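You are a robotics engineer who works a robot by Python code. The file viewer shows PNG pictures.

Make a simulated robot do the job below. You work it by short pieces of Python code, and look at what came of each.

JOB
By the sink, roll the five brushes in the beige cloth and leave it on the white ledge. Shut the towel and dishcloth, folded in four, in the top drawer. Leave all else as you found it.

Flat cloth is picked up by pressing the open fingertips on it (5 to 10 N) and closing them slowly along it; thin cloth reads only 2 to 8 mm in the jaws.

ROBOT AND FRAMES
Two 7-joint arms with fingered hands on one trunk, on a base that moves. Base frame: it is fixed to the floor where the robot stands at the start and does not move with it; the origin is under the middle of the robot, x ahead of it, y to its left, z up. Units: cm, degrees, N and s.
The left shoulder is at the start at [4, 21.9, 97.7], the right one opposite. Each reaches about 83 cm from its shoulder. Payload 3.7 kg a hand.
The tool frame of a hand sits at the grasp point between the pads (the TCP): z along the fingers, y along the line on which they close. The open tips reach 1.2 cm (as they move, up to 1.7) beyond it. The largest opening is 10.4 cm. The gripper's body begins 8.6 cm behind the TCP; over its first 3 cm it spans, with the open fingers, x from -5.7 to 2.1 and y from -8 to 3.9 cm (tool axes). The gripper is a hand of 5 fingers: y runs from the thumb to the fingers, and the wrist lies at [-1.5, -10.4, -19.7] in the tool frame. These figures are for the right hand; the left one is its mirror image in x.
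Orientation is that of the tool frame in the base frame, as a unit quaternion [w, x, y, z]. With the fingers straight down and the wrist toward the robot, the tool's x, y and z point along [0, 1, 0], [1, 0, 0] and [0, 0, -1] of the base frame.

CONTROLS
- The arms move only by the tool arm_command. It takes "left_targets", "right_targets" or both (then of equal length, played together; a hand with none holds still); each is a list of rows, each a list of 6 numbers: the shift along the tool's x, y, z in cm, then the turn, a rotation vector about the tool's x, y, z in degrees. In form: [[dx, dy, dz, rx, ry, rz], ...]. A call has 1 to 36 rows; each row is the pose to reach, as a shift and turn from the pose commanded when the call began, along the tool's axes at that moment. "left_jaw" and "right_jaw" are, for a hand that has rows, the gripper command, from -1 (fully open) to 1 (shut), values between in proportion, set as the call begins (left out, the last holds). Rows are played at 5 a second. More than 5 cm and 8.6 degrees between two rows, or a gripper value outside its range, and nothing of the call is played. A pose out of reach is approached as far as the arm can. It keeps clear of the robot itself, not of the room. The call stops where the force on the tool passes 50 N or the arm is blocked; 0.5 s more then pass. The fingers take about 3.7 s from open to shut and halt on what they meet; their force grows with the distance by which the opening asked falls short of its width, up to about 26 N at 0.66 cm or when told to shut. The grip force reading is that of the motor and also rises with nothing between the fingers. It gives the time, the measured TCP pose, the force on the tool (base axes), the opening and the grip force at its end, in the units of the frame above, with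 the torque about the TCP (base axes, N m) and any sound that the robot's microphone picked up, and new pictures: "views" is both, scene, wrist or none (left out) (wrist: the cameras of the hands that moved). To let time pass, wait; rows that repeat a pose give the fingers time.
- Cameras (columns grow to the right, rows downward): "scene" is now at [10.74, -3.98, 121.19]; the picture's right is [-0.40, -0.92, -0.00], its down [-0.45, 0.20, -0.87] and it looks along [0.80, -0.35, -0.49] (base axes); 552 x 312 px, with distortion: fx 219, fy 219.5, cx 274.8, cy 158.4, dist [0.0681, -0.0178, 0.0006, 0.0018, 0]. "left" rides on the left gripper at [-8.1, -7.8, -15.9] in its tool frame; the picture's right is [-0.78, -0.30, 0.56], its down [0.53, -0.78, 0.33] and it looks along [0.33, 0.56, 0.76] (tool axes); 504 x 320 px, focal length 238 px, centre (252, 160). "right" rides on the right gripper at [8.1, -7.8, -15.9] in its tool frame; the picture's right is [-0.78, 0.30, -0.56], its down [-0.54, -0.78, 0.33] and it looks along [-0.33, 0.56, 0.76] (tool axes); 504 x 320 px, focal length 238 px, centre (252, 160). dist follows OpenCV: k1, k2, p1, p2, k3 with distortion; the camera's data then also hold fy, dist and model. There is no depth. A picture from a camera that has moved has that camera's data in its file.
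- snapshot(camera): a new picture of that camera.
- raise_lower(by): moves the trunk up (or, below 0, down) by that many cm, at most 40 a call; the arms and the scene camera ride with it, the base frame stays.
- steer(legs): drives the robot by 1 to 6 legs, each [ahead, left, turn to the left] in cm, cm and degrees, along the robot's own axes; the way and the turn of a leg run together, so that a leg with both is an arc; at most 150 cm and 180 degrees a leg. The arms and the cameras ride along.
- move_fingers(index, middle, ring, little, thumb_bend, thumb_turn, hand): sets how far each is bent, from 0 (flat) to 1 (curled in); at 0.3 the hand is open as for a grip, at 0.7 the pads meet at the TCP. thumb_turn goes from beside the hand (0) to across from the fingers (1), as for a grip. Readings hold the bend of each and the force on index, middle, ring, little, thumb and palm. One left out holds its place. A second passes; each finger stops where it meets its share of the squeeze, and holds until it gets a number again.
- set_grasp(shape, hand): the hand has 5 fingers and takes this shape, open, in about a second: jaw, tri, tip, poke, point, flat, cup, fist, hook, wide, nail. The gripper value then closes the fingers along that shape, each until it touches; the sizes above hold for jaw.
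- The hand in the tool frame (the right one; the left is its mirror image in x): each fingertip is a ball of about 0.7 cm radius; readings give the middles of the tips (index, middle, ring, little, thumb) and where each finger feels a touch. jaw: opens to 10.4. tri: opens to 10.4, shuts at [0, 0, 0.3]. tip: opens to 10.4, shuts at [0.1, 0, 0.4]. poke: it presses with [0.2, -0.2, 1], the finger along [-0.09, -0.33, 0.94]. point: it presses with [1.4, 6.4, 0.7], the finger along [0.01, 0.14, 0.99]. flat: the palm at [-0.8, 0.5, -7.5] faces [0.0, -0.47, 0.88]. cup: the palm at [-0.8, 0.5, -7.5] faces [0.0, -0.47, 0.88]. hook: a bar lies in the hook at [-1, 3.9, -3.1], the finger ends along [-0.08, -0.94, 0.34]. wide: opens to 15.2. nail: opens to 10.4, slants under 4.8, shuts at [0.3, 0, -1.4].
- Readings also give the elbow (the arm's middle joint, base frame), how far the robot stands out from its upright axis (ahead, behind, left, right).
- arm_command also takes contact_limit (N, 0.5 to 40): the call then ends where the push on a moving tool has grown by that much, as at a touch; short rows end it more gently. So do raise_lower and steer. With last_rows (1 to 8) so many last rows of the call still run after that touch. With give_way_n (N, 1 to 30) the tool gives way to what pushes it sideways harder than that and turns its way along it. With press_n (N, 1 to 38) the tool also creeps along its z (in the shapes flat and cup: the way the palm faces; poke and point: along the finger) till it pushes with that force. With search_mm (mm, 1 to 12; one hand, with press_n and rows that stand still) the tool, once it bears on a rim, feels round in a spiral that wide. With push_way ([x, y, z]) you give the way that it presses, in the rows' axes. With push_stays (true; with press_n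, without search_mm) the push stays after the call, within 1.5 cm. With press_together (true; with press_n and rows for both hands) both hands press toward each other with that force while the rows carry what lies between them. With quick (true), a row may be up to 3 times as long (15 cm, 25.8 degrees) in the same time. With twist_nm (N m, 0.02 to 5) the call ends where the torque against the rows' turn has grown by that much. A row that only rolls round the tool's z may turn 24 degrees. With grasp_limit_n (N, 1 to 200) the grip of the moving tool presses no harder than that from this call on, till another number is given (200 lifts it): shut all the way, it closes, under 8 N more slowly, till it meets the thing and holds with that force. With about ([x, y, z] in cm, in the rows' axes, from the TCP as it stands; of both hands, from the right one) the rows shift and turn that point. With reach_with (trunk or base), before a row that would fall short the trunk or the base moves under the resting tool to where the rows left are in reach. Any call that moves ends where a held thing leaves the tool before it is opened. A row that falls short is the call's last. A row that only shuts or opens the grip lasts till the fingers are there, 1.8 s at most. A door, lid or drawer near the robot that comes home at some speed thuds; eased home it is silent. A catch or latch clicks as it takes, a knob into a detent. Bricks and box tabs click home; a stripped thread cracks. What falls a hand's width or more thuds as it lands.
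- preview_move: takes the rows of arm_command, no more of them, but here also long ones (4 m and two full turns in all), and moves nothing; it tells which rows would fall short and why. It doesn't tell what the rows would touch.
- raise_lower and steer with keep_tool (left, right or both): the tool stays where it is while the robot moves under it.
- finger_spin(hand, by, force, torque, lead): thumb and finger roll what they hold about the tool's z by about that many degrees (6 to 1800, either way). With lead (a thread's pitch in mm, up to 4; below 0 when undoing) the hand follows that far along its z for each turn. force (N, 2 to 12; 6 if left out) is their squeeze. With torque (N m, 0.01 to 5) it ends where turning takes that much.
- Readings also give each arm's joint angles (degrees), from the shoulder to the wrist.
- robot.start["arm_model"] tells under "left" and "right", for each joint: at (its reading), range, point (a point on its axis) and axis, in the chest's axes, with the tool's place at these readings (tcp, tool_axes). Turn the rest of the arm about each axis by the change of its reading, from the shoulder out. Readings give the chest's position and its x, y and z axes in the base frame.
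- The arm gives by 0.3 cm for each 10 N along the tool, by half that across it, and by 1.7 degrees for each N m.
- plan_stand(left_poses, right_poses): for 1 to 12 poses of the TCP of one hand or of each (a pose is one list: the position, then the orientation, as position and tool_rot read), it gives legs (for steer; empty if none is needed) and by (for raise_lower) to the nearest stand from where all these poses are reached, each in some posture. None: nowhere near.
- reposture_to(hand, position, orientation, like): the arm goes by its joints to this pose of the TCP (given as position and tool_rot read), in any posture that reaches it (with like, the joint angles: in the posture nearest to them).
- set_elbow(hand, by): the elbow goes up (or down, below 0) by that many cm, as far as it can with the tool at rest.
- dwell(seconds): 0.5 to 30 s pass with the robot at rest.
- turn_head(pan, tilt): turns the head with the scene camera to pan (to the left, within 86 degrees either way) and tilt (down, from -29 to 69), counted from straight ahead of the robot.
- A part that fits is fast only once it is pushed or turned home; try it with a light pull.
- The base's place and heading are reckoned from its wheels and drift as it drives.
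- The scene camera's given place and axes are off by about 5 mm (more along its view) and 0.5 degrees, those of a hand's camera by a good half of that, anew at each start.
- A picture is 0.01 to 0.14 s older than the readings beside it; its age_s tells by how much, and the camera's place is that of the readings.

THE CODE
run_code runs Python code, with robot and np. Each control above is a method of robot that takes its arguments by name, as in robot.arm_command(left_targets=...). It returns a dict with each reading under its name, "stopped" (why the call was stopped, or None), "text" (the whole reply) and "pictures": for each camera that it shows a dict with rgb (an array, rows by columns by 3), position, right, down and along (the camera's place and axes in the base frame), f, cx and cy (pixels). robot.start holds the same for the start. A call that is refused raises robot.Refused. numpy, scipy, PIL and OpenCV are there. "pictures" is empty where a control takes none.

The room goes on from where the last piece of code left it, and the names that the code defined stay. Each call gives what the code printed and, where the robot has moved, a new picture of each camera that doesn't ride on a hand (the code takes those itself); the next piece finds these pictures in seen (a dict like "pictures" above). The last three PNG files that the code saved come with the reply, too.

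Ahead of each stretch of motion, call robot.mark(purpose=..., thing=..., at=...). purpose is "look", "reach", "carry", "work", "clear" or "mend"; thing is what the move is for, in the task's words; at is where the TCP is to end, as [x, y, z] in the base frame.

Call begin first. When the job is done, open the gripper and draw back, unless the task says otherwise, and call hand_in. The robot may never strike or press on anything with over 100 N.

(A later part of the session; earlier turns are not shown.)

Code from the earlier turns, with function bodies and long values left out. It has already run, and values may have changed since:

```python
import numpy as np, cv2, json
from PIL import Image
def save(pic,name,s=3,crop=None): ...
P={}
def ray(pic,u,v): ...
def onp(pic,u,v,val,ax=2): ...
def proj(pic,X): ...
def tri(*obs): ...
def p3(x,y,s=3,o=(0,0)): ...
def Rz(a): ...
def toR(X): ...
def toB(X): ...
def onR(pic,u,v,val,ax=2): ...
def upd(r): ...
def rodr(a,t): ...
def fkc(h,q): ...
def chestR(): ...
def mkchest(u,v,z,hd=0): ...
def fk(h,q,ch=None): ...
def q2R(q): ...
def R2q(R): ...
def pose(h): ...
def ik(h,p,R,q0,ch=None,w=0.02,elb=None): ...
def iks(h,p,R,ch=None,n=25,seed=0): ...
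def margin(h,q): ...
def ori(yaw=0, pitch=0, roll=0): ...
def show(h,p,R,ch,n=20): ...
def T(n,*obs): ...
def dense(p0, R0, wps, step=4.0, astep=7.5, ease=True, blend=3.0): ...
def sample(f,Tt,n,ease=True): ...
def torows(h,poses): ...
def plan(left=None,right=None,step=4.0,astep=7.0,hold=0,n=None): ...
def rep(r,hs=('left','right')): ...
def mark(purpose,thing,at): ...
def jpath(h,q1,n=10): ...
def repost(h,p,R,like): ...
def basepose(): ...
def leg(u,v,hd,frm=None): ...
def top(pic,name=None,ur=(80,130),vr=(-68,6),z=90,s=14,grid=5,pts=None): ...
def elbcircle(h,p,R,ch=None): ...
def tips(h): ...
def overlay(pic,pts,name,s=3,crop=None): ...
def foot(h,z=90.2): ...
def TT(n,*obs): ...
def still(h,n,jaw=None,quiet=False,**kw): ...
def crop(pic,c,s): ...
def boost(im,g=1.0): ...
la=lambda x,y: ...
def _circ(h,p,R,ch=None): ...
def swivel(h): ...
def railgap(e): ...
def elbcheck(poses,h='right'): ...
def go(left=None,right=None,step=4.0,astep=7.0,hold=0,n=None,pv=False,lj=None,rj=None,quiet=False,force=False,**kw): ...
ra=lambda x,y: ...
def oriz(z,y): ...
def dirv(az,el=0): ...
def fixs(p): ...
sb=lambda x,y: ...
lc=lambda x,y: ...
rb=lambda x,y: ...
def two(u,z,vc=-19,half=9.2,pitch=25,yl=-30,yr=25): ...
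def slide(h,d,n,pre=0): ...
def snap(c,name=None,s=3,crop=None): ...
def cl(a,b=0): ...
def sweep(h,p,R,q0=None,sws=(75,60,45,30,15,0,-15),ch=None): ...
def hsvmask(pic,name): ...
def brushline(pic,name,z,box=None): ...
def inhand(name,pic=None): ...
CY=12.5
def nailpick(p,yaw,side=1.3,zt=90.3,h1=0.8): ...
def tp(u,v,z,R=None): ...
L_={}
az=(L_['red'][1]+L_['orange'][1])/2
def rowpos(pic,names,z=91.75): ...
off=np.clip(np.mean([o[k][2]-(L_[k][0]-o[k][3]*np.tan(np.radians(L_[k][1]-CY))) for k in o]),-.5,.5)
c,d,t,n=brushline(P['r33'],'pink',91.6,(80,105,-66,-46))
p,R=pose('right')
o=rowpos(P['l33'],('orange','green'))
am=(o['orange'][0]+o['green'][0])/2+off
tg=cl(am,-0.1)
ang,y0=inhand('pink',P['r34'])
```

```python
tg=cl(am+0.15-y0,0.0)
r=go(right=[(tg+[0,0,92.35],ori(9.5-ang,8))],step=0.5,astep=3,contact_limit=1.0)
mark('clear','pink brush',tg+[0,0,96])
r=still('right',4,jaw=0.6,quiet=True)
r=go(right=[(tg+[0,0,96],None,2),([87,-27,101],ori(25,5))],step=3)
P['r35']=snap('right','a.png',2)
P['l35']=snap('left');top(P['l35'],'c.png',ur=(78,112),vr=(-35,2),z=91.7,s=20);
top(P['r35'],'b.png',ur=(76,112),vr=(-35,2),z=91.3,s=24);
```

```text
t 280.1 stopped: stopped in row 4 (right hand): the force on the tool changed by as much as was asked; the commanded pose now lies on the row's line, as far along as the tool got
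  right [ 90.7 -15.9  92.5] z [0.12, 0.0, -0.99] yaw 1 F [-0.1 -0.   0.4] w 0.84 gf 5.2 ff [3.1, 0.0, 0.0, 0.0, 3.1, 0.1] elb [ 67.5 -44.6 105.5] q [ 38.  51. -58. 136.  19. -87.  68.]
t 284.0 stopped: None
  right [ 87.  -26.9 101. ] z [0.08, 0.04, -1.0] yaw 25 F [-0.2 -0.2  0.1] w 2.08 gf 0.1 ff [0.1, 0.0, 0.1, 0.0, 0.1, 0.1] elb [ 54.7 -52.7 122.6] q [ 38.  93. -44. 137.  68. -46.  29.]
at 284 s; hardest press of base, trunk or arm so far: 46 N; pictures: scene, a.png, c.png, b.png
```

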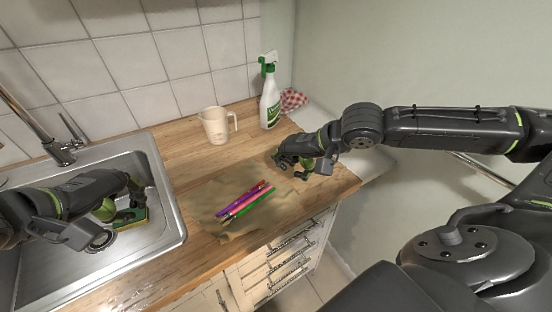

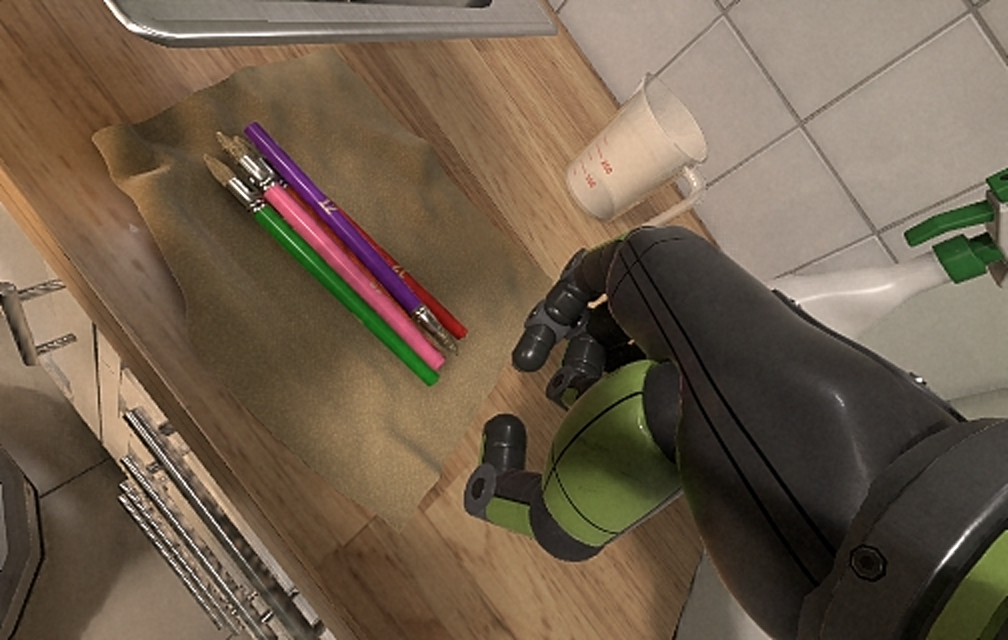

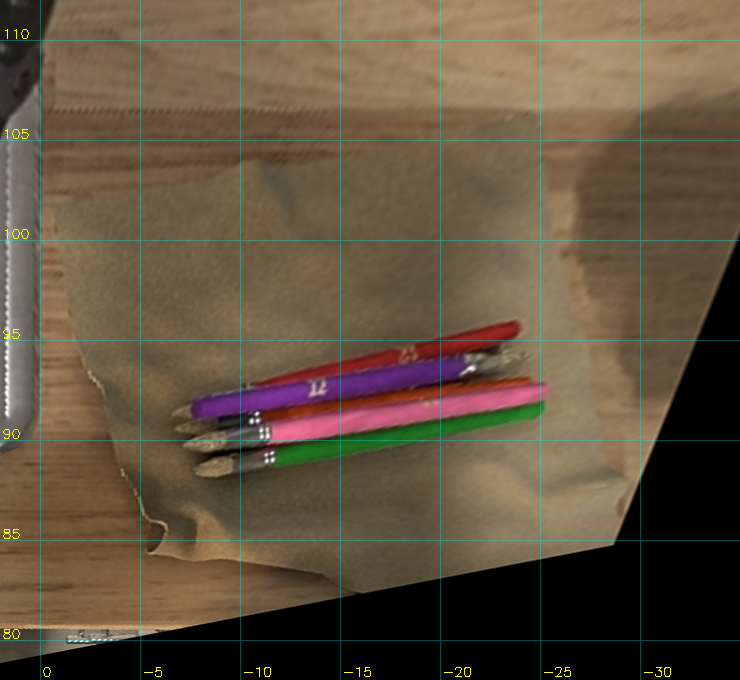

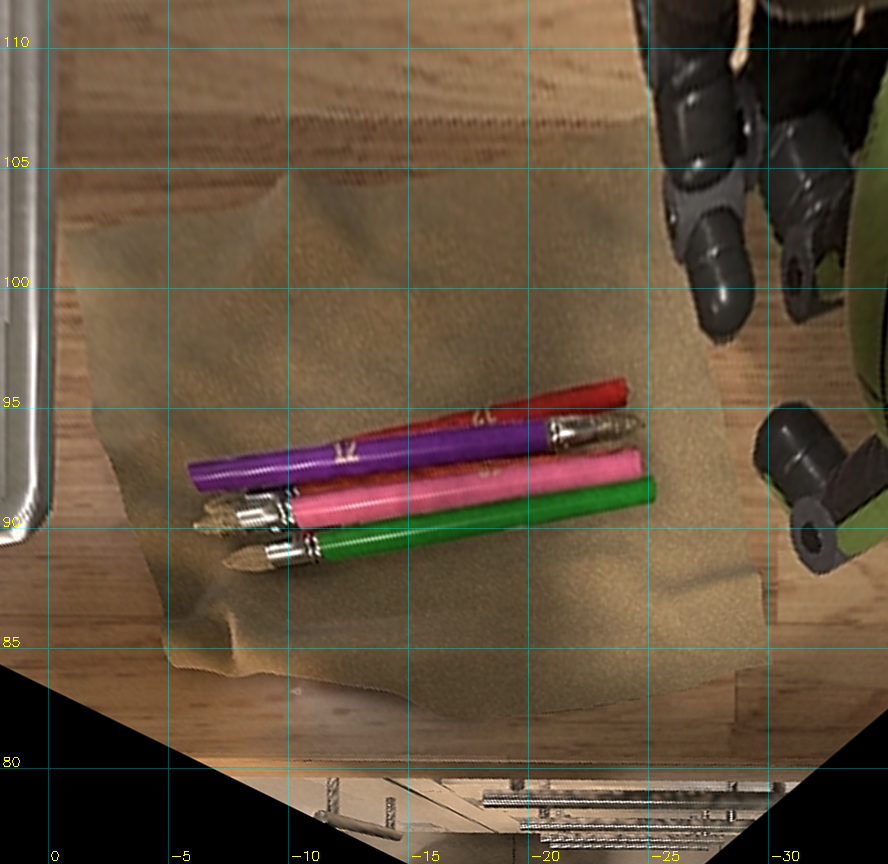

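```python
pl0=np.array([99.8,-6.0,0]); pr0=np.array([102.8,-21.5,0])
mark('work','beige cloth',pr0+[0,0,92.2])
upd(robot.set_grasp(shape='tri',hand='right'))
wl=[(pl0+[0,2,98],ori(-32,0)),(pl0+[0,0,93.2],None,2)]
wr=[(pr0+[-2,-1,99],ori(32,0)),(pr0+[0,0,93.2],None,2)]
go(left=wl,right=wr,pv=True)
r=go(left=wl,right=wr,lj=0.85,rj=0.85,step=2.2,astep=5,hold=1)
cc=np.array([93.1,-15.4,0]); Rr=Rz(np.radians(-9))
dl=cc+Rr@(pl0-cc)+[7,-1,0]-pl0; dr=cc+Rr@(pr0-cc)+[7,-1,0]-pr0; print(dl,dr)
r=upd(robot.arm_command(left_targets=slide('left',dl,18,10),right_targets=slide('right',dr,18,10),press_n=4)); rep(r)
P['s36']=snap('scene'); top(P['s36'],'a.png',ur=(78,116),vr=(-38,2),z=91.2,s=20);
snap('left','b.png',2);snap('right','c.png',2);
```

```text
swivel, rail gap now, with drift: (94, np.float64(6.1), np.float64(6.1))
8 rows: every row is in reach
t 288.6 stopped: None
  left [99.9 -5.9 93.1] z [-0.0, -0.0, -1.0] yaw -32 F [-0.7  0.2  0. ] w 0.92 gf 0.1 ff [0.0, 0.0, 0.0, 0.0, 0.0, 0.0] elb [ 82.8  29.  111. ] q [ 69.  15. -80.  94.  43. -69.  48.]
  right [102.8 -21.5  93.2] z [0.0, -0.0, -1.0] yaw 32 F [0.3 0.  0.2] w 0.82 gf 0.0 ff [0.0, 0.1, 0.1, 0.0, 0.0, 0.0] elb [ 70.6 -44.7 109. ] q [ 50.  51. -50. 100.  62. -63.   7.]
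[ 8.4 -2.2  0. ] [ 5.9 -2.4  0. ]
t 294.7 stopped: None
  left [108.2  -8.2  92. ] z [0.0, -0.0, -1.0] yaw -32 F [-1.5  0.5  3.2] w 0.96 gf 0.0 ff [0.0, 0.1, 0.1, 0.0, 0.1, 0.1] elb [ 83.6  23.3 111.7] q [ 71.   4. -78.  67.  49. -59.  33.]
  right [108.8 -24.   92.2] z [0.0, -0.0, -1.0] yaw 32 F [-1.1  0.3  4.2] w 0.44 gf 1.0 ff [0.0, 0.0, 0.1, 0.0, 0.1, 0.0] elb [ 73.6 -42.  108.8] q [ 54.  44. -50.  82.  67. -61.  -6.]
at 295 s; hardest press of base, trunk or arm so far: 46 N; pictures: scene, a.png, b.png, c.png
```

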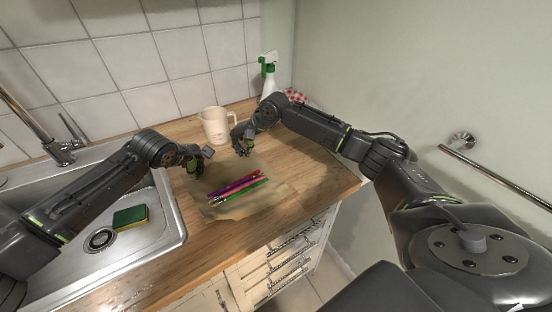

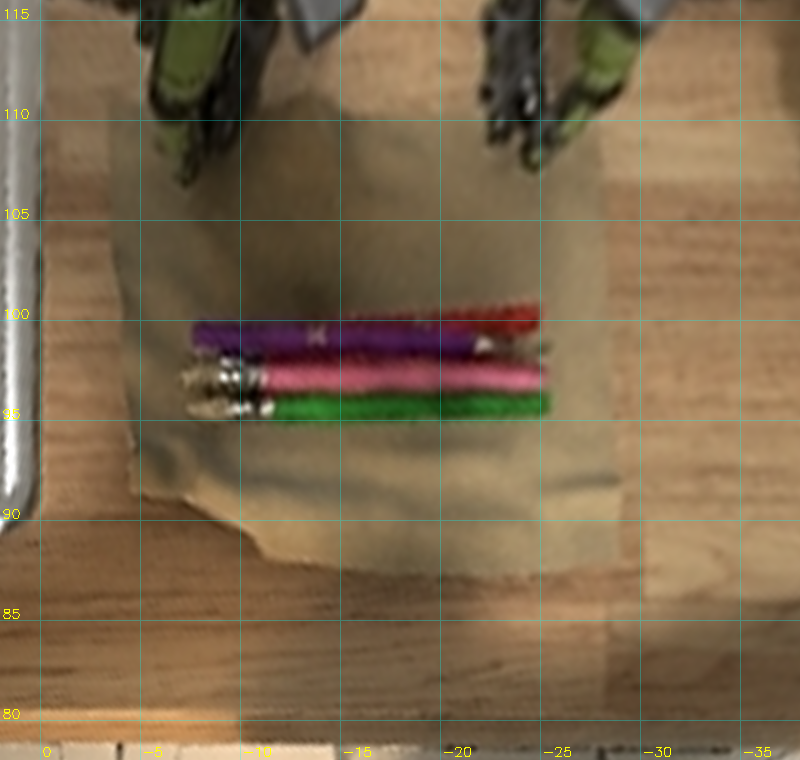

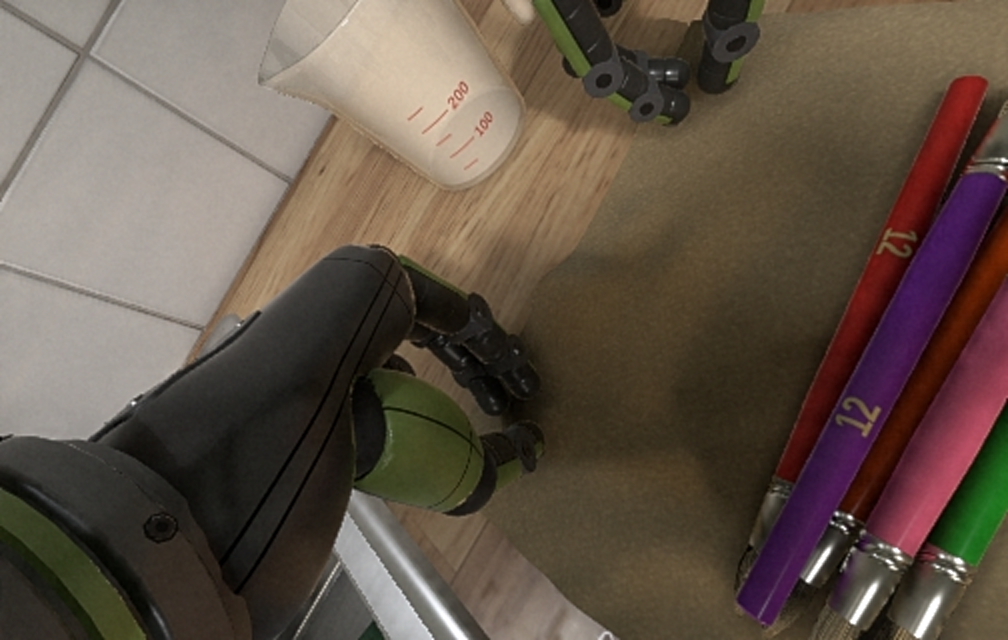

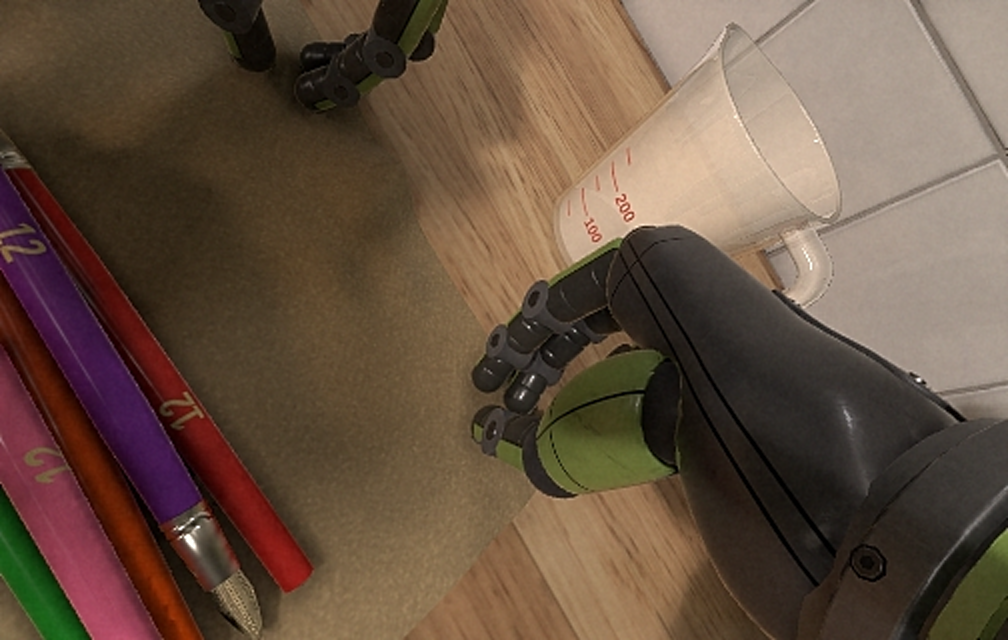

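```python
pl=np.array([89.9,-11.0,0]); pr=np.array([89.6,-24.5,0])
mark('work','beige cloth',pr+[0,0,92.2])
p1,_=pose('left'); p2,_=pose('right')
wl=[(p1+[-.5,0,4],None,2.5),(pl+[2,0,98],ori(-28,3)),(pl+[0,0,94.0],None,2)]
wr=[(p2+[-.5,0,4],None,2.5),(pr+[2,0,98],ori(28,3)),(pr+[0,0,94.0],None,2)]
go(left=wl,right=wr,pv=True)
r=go(left=wl,right=wr,lj=0.52,rj=0.52,step=3)
P['l37']=snap('left');P['r37']=snap('right')
a=top(P['l37'],None,ur=(82,104),vr=(-32,-2),z=91.2,s=20,pts=list(tips('left')[[0,1,4]])+list(tips('right')[[0,1,4]]))
b=top(P['r37'],None,ur=(82,104),vr=(-32,-2),z=91.2,s=20,pts=list(tips('left')[[0,1,4]])+list(tips('right')[[0,1,4]]))
Image.fromarray(np.hstack([a,b])).save('a.png'); save(P['r37'],'b.png',2)
```

```text
swivel, rail gap now, with drift: (65, np.float64(2.8), np.float64(2.8))
10 rows: every row is in reach
t 297.3 stopped: None
  left [ 89.9 -11.   93.9] z [0.04, -0.02, -1.0] yaw -28 F [-1.   0.6 -0.2] w 2.72 gf 0.1 ff [0.0, 0.0, 0.0, 0.0, 0.1, 0.0] elb [ 82.8  24.9 109.3] q [ 67.   7. -85. 108.  31. -85.  69.]
  right [ 89.5 -24.6  93.8] z [0.04, 0.03, -1.0] yaw 28 F [ 0.3 -0.2  0.1] w 2.38 gf 0.0 ff [0.0, 0.1, 0.0, 0.0, 0.1, 0.0] elb [ 59.2 -51.6 115.2] q [ 31.  77. -45. 130.  56. -50.  27.]
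at 297 s; hardest press of base, trunk or arm so far: 46 N; pictures: scene, a.png, b.png
```

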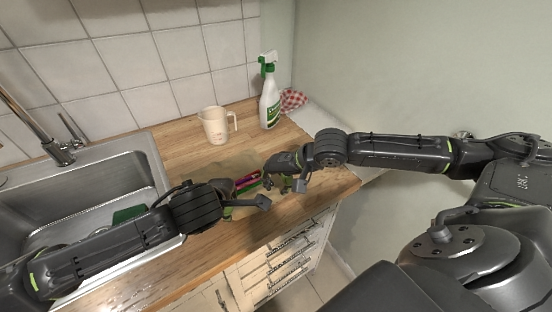

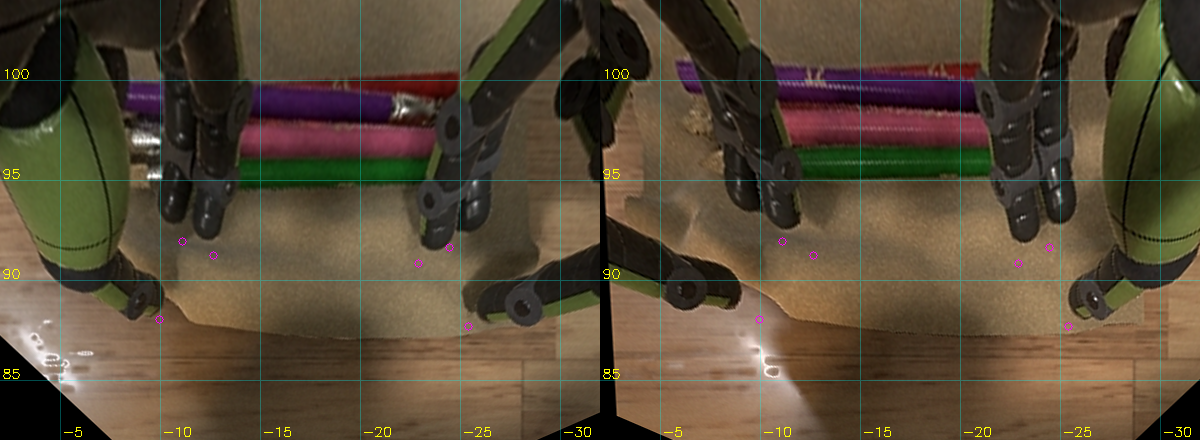

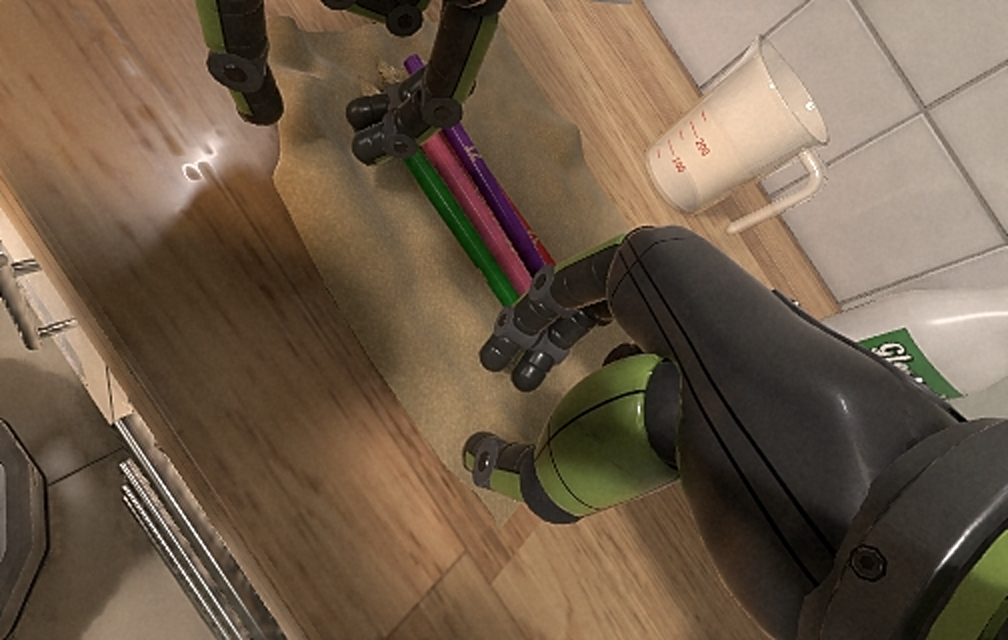

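```python
Z6=[[0.]*6]
def both(n,**kw):
    r=upd(robot.arm_command(left_targets=Z6*n,right_targets=Z6*n,**kw)); return r
r=go(left=[(pl+[0,-.3,92.5],ori(-28,2))],right=[(pr+[0,0,92.5],ori(28,2))],step=0.8,quiet=True)
r=both(6,press_n=5); rep(r)
r=both(6,press_n=5,left_jaw=1,right_jaw=1,grasp_limit_n=10); rep(r)
snap('right','a.png',2)
p1,_=pose('left'); p2,_=pose('right')
r=go(left=[(p1+[0.8,0,2.8],None)],right=[(p2+[0.8,0,2.8],None)],step=0.9)
snap('right','b.png',2);snap('left','c.png',2);
```

```text
t 300.0 stopped: None
  left [ 90.  -11.5  92. ] z [0.03, -0.02, -1.0] yaw -28 F [-0.1 -0.1  6.1] w 1.62 gf 0.9 ff [0.0, 0.0, 0.0, 0.1, 6.2, 0.0] elb [ 82.3  24.5 108.3] q [ 65.   7. -86. 106.  30. -83.  69.]
  right [ 89.7 -24.5  92.2] z [0.03, 0.02, -1.0] yaw 28 F [-0.6 -0.5  5. ] w 2.56 gf 0.1 ff [0.0, 0.0, 0.0, 0.1, 0.1, 0.1] elb [ 59.7 -51.4 114.1] q [ 30.  75. -46. 128.  55. -51.  26.]
t 303.1 stopped: None
  left [ 90.  -11.3  92. ] z [0.04, -0.02, -1.0] yaw -28 F [-0.4 -0.2  5.5] w 0.86 gf 9.9 ff [0.0, 0.1, 0.0, 0.0, 0.0, 0.0] elb [ 82.3  24.6 108.3] q [ 65.   7. -86. 106.  29. -82.  69.]
  right [ 89.7 -24.4  92.2] z [0.03, 0.02, -1.0] yaw 28 F [0.1 0.7 4.9] w 0.0 gf 10.0 ff [0.0, 0.0, 0.0, 0.0, 0.0, 0.1] elb [ 59.5 -51.3 114.1] q [ 30.  75. -46. 128.  54. -50.  27.]
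t 305.3 stopped: None
  left [ 90.8 -11.4  94.5] z [0.03, -0.02, -1.0] yaw -28 F [-0.7 -0.  -0.4] w 0.84 gf 10.0 ff [0.0, 0.0, 0.0, 0.0, 0.0, 0.0] elb [ 82.9  24.4 109.5] q [ 67.   6. -83. 106.  33. -85.  67.]
  right [ 90.5 -24.5  94.8] z [0.03, 0.02, -1.0] yaw 28 F [-0.2  0.1  0.3] w 0.0 gf 3.0 ff [0.0, 0.0, 0.0, 0.1, 0.1, 0.0] elb [ 60.1 -51.3 114.5] q [ 34.  75. -44. 128.  59. -54.  25.]
at 306 s; hardest press of base, trunk or arm so far: 46 N; pictures: scene, a.png, b.png, c.png
```

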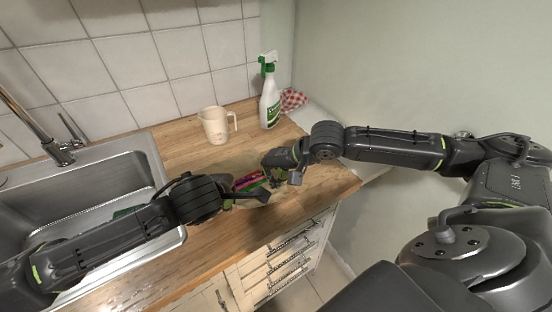

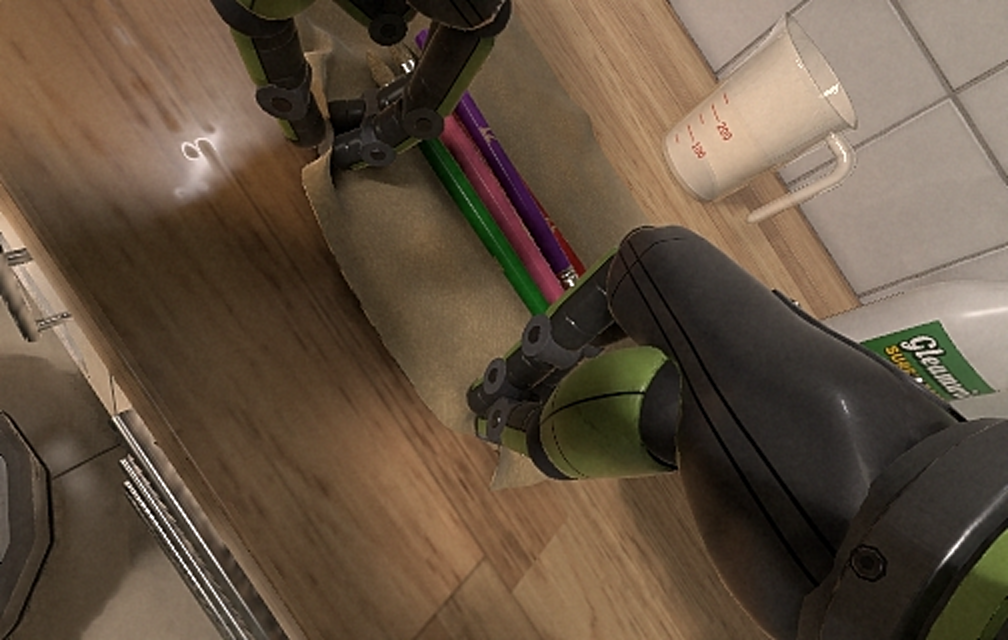

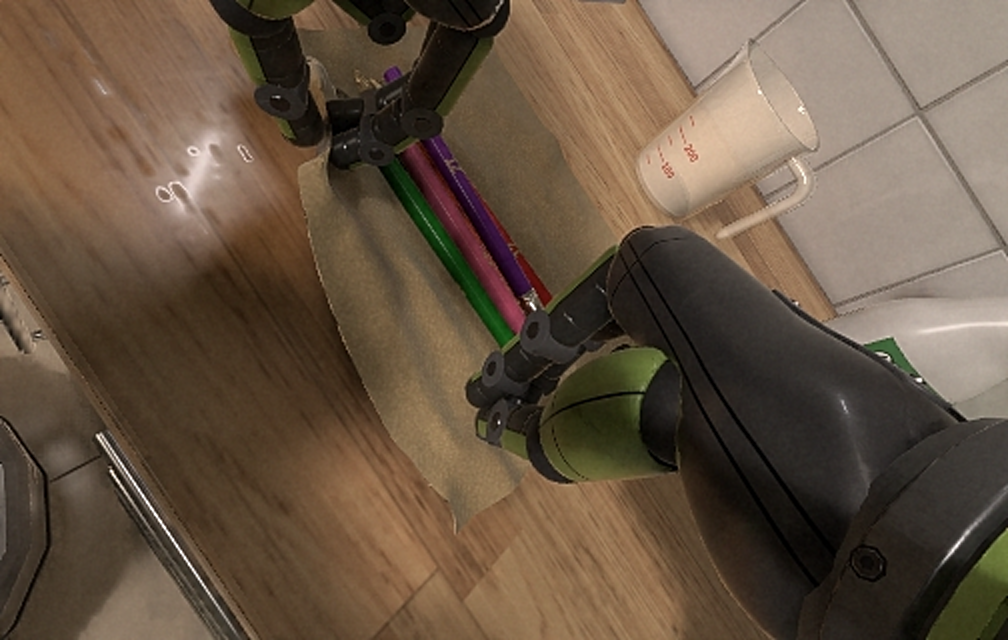

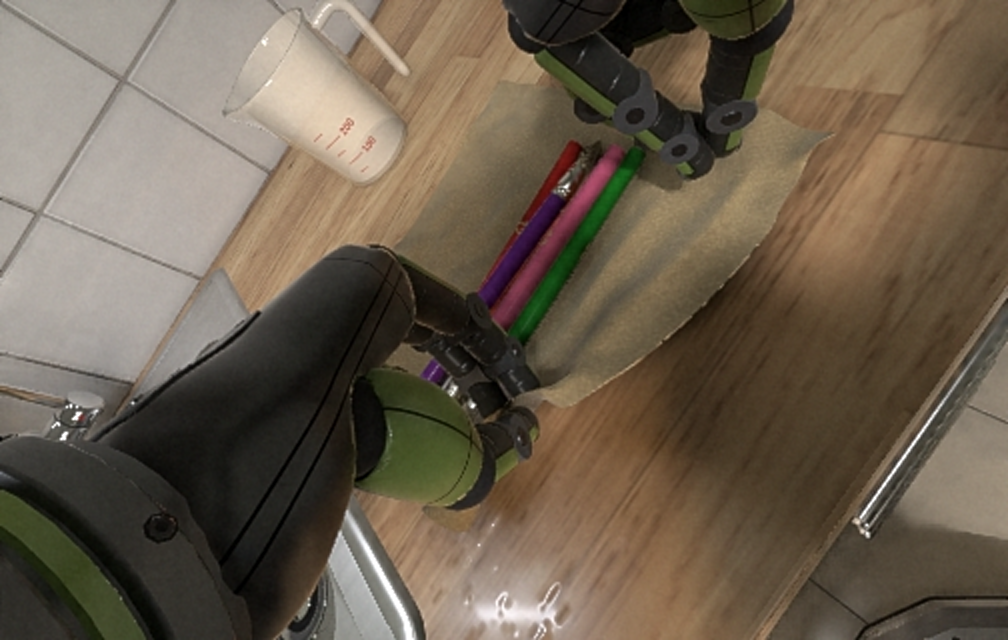

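```python
mark('mend','beige cloth',[90.2,-24,92.2])
r=go(right=[([90.1,-24.0,93.6],ori(22,2))],rj=0.17,step=0.8,hold=3)
P['r38']=snap('right'); top(P['r38'],'a.png',ur=(82,104),vr=(-34,-4),z=91.2,s=24,pts=list(tips('right')[[0,1,4]]))
```

```text
t 307.5 stopped: None
  right [ 90.1 -24.   93.6] z [0.04, 0.01, -1.0] yaw 22 F [ 0.  -0.2 -0.1] w 4.24 gf 0.1 ff [0.0, 0.1, 0.0, 0.0, 0.0, 0.0] elb [ 60.3 -51.  113.5] q [ 32.  73. -45. 131.  50. -57.  36.]
at 308 s; hardest press of base, trunk or arm so far: 46 N; pictures: scene, a.png
```

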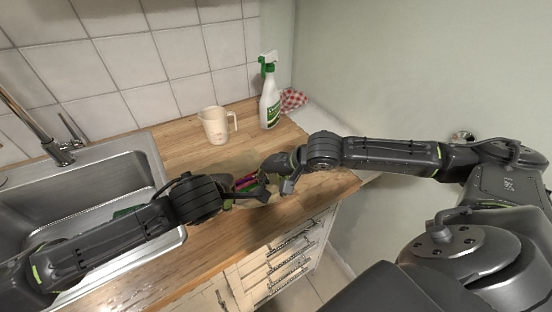

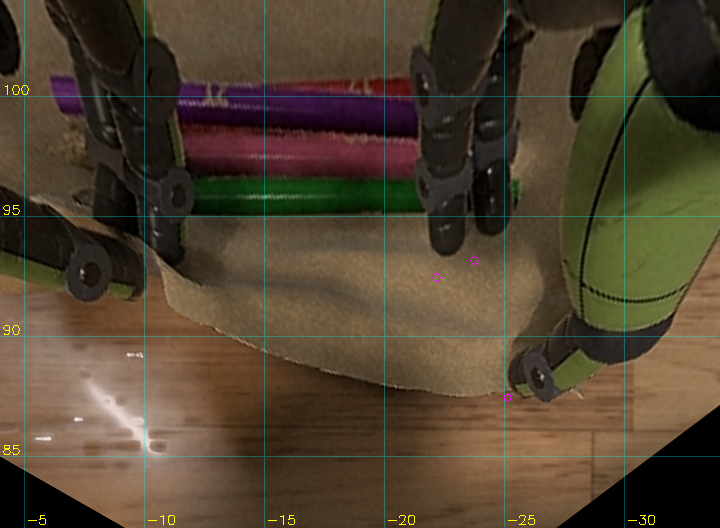

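```python
r=go(right=[([90.4,-24.0,92.45],None)],step=0.7,quiet=True)
r=still('right',5,press_n=5,quiet=True)
r=still('right',8,jaw=1,press_n=5,grasp_limit_n=12)
snap('left','a.png',3,(250,0,504,240))
p2,_=pose('right')
r=go(right=[(p2+[0.6,0,2.4],None)],step=0.8)
snap('right','b.png',2);snap('left','c.png',3,(250,0,504,240));
```

```text
t 313.3 stopped: None
  right [ 90.4 -23.9  92.3] z [0.04, 0.01, -1.0] yaw 22 F [-0.7  0.1  4.9] w 0.0 gf 12.2 ff [0.0, 0.1, 0.0, 0.0, 2.4, 0.0] elb [ 60.4 -50.7 112.7] q [ 30.  72. -45. 130.  48. -56.  36.]
t 314.6 stopped: None
  right [ 91.  -24.   94.4] z [0.04, 0.01, -1.0] yaw 22 F [-0.3  0.4  0.1] w 0.0 gf 12.0 ff [0.0, 0.1, 0.1, 0.0, 0.0, 0.0] elb [ 61.  -50.8 113.1] q [ 34.  72. -44. 130.  52. -59.  34.]
at 315 s; hardest press of base, trunk or arm so far: 46 N; pictures: scene, a.png, b.png, c.png
```

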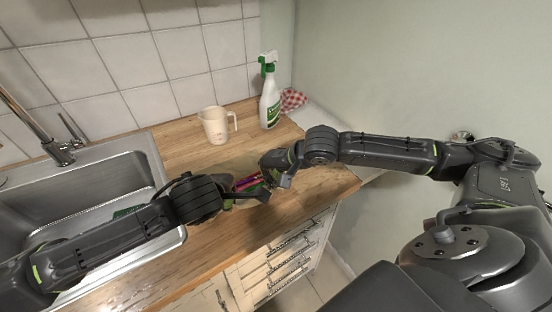

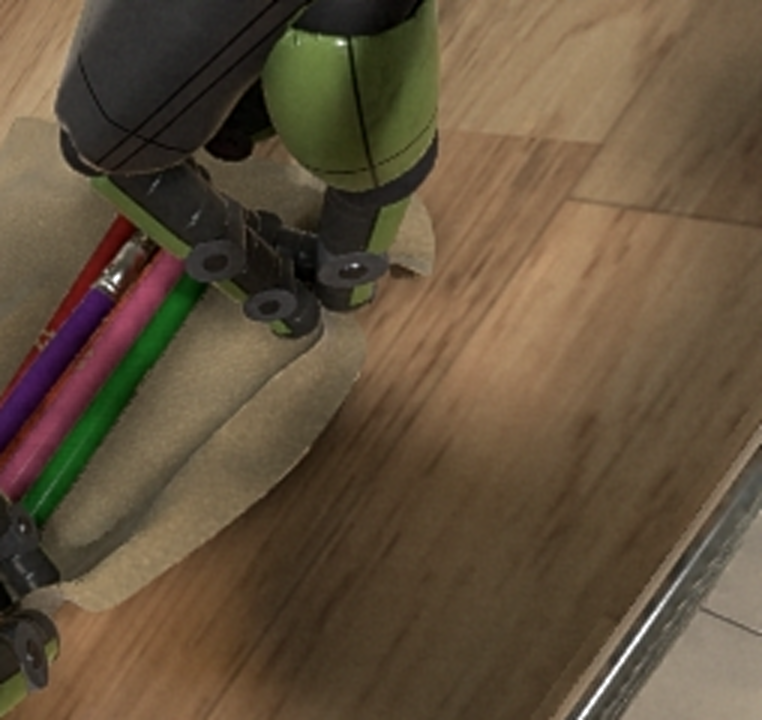

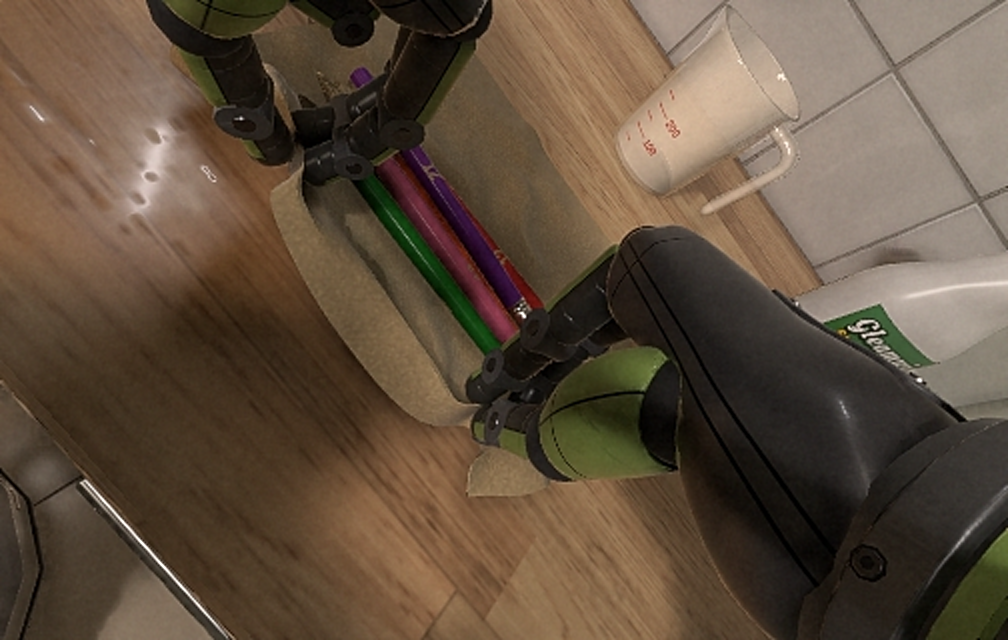

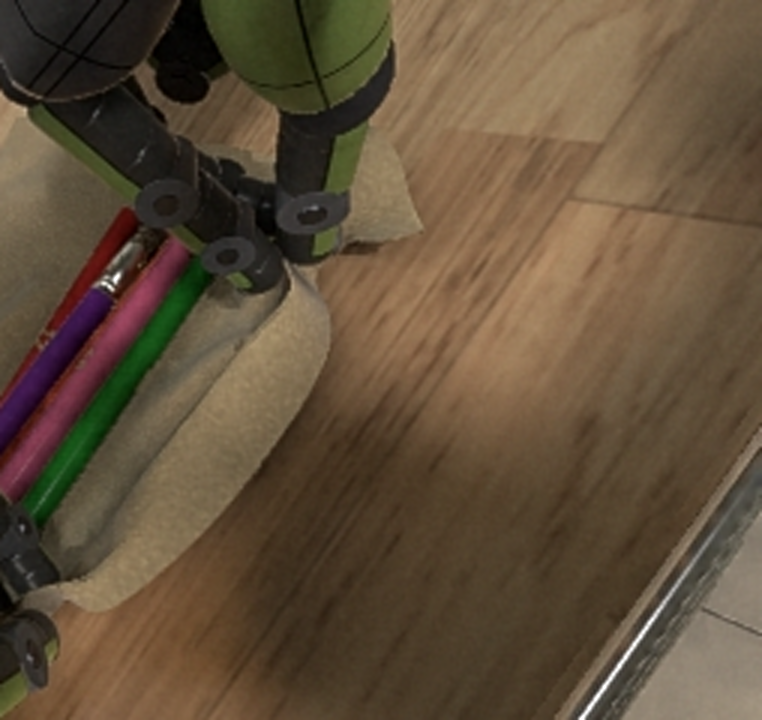

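```python
def arc(pts,v,yaw): return [([u,v,z],ori(yaw,pi)) for u,z,pi in pts]
pts=[(92.4,95.7,0),(94.8,96.6,-6),(97.2,95.9,-14),(98.8,95.0,-20)]
wl=arc(pts,-11.2,-26); wr=arc(pts,-24.2,24)
go(left=wl,right=wr,pv=True,step=1.0)
mark('work','beige cloth',wr[-1][0])
r=go(left=wl,right=wr,step=1.0,astep=4,hold=1)
snap('right','a.png',2);snap('left','b.png',2);snap('scene','c.png',8,(170,140,310,240));
```

```text
swivel, rail gap now, with drift: (81, np.float64(2.7), np.float64(2.7))
10 rows: every row is in reach
t 317.2 stopped: None
  left [ 98.8 -11.2  95. ] z [-0.31, 0.15, -0.94] yaw -26 F [-1.  -1.  -0.3] w 0.84 gf 10.1 ff [0.1, 0.0, 0.0, 0.1, 0.0, 0.1] elb [ 84.3  18.3 115.4] q [ 78.  -5. -80.  66.  63. -83.  44.]
  right [ 98.8 -24.2  95.1] z [-0.32, -0.14, -0.94] yaw 24 F [-0.   1.4 -0.2] w 0.0 gf 12.3 ff [0.0, 0.0, 0.1, 0.0, 0.0, 0.0] elb [ 73.3 -43.3 110.4] q [ 57.  48. -51.  98.  65. -89.  15.]
at 318 s; hardest press of base, trunk or arm so far: 46 N; pictures: scene, a.png, b.png, c.png
```

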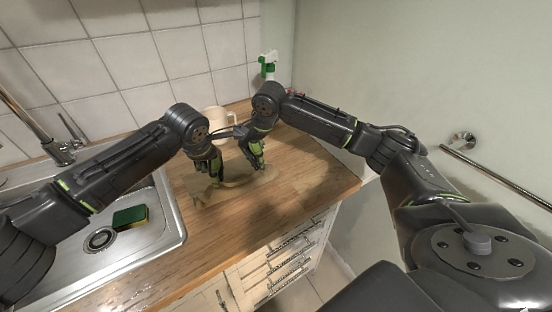

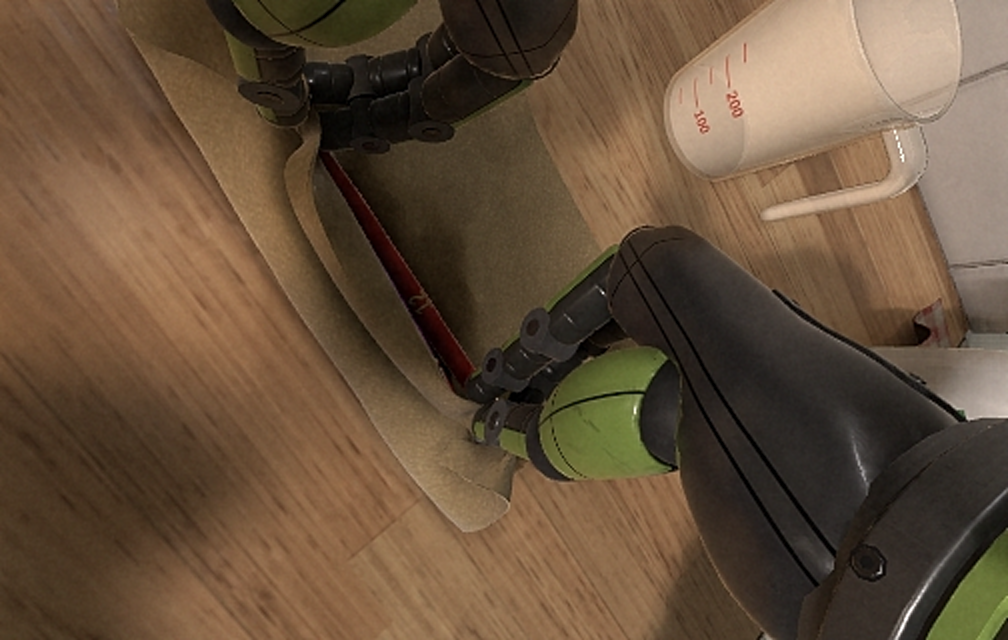

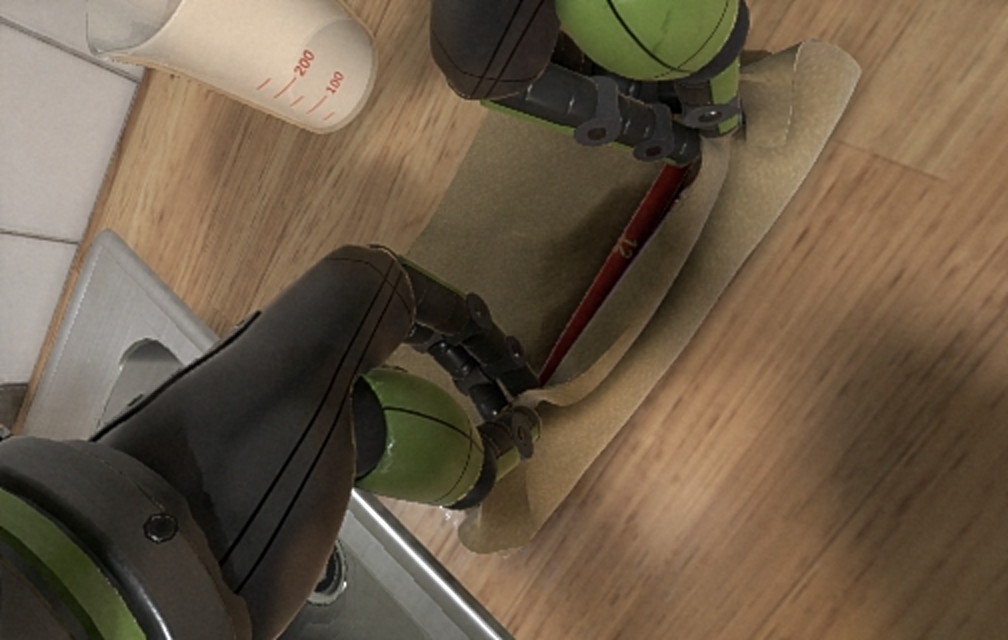

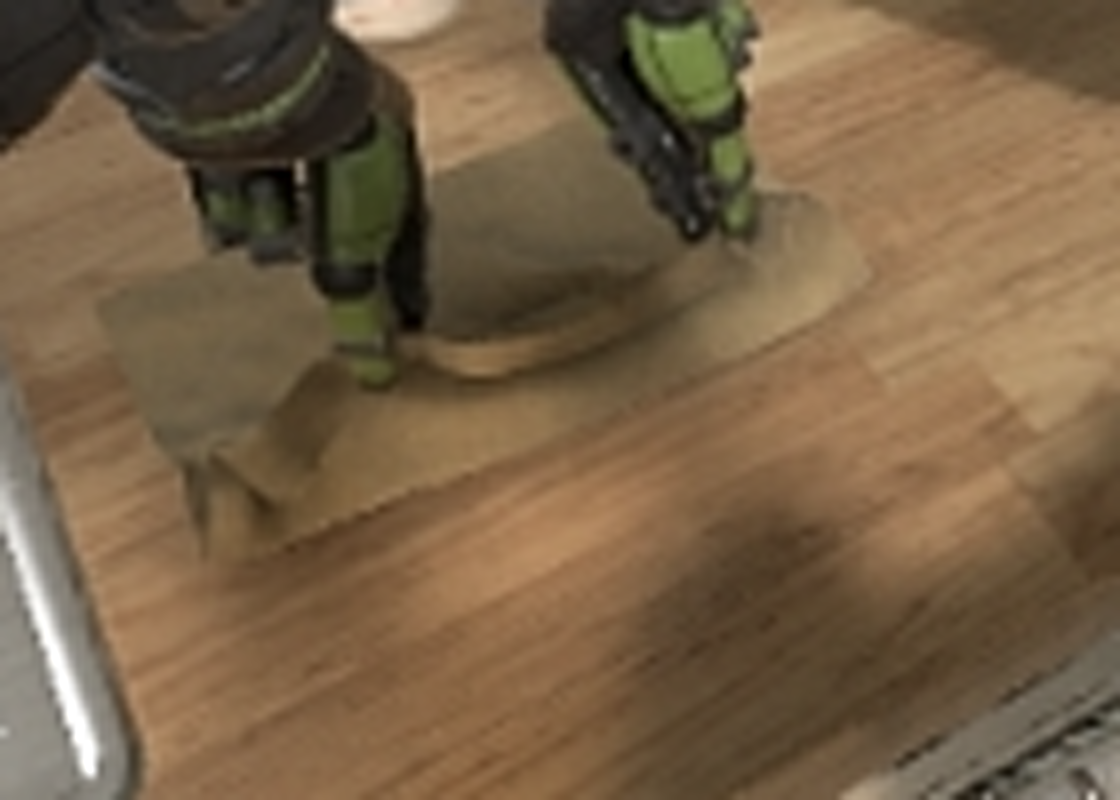

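```python
P['s39']=snap('scene'); top(P['s39'],'c.png',ur=(84,116),vr=(-36,2),z=91.2,s=20);
r=go(right=[([99.3,-24.0,95.0],ori(22,-18),0.5),([100.3,-24.0,95.0],ori(20,-15),0.5),([102.5,-24,95.0],ori(18,-10),0.7),([104,-24.3,95.2],ori(16,-8),0.7)],rj=0.45)
snap('right','a.png',2);snap('left','b.png',2);
```

```text
t 320.1 stopped: None
  right [104.  -24.3  95.2] z [-0.13, -0.04, -0.99] yaw 16 F [-0.1 -0.1 -0.2] w 2.96 gf 0.1 ff [0.0, 0.0, 0.0, 0.0, 0.0, 0.0] elb [ 72.8 -43.3 109.5] q [ 54.  47. -48.  96.  57. -78.  21.]
at 320 s; hardest press of base, trunk or arm so far: 46 N; pictures: scene, c.png, a.png, b.png
```

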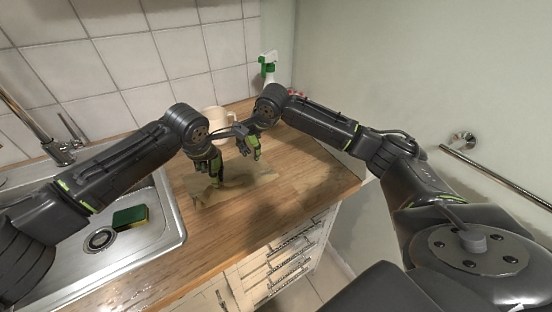

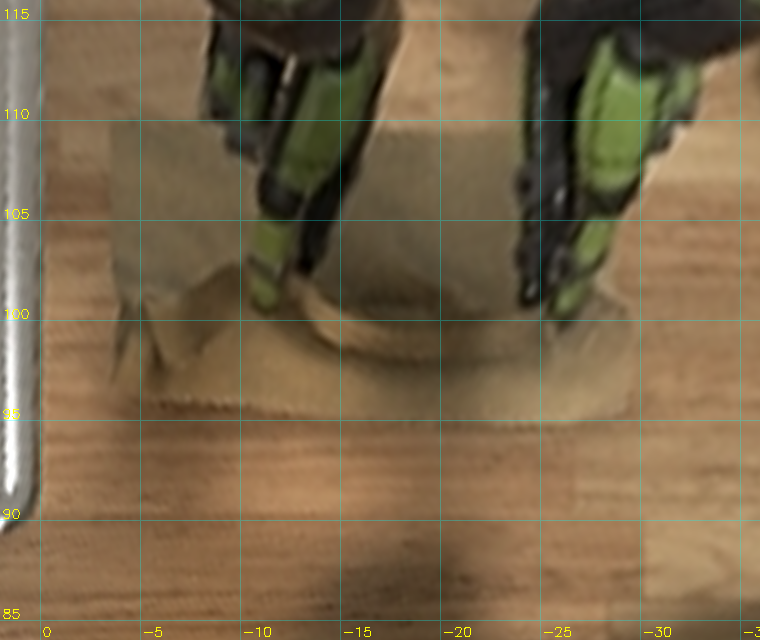

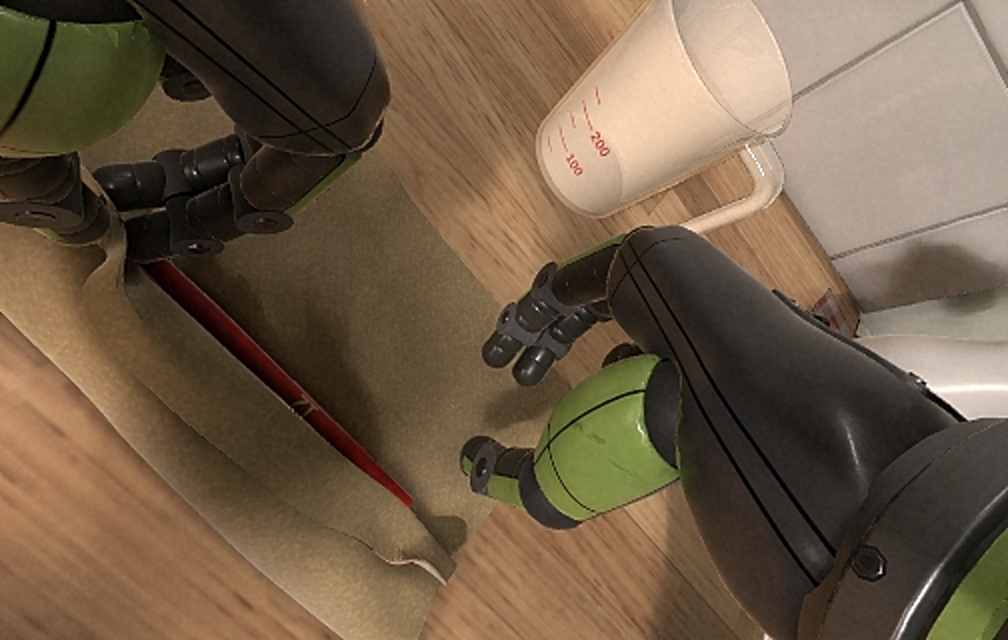

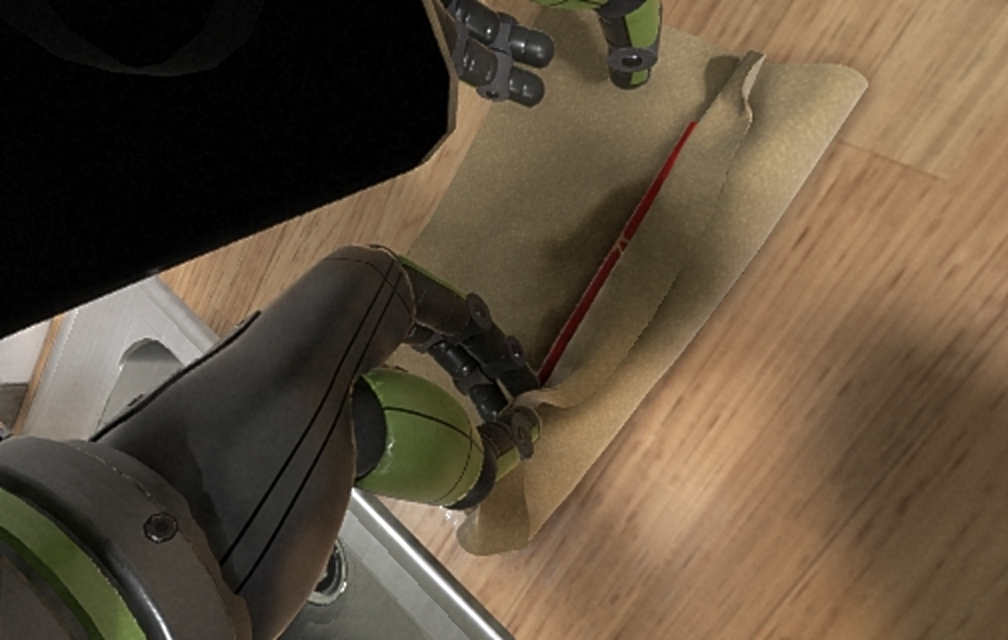

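```python
wl=[([99.3,-11.2,94.9],ori(-26,-12),0.5),([100.3,-11.2,94.8],ori(-26,-3),0.5),([102,-11.2,94.6],ori(-26,0),0.7),([103.6,-11.2,94.0],ori(-26,0),0.7),([104.5,-10,96],ori(-28,0),1.2)]
wr=[([102,-28,98],ori(28,0))]
r=go(left=wl,right=wr,lj=0.45,astep=4)
snap('right','a.png',2);snap('left','b.png',2);snap('scene','c.png',8,(170,140,310,240));
```

```text
t 323.0 stopped: None
  left [104.5 -10.   96. ] z [0.0, -0.0, -1.0] yaw -28 F [-0.4  0.1 -0.7] w 2.88 gf 0.0 ff [0.0, 0.0, 0.0, 0.0, 0.0, 0.0] elb [ 84.6  23.8 115.3] q [ 78.   5. -84.  78.  50. -66.  50.]
  right [102.1 -28.   98. ] z [-0.01, -0.0, -1.0] yaw 28 F [-0.1  0.2  0. ] w 2.96 gf 0.1 ff [0.0, 0.0, 0.0, 0.0, 0.1, 0.0] elb [ 68.  -47.3 111.3] q [ 49.  58. -42. 101.  70. -68.   4.]
at 323 s; hardest press of base, trunk or arm so far: 46 N; pictures: scene, a.png, b.png, c.png
```

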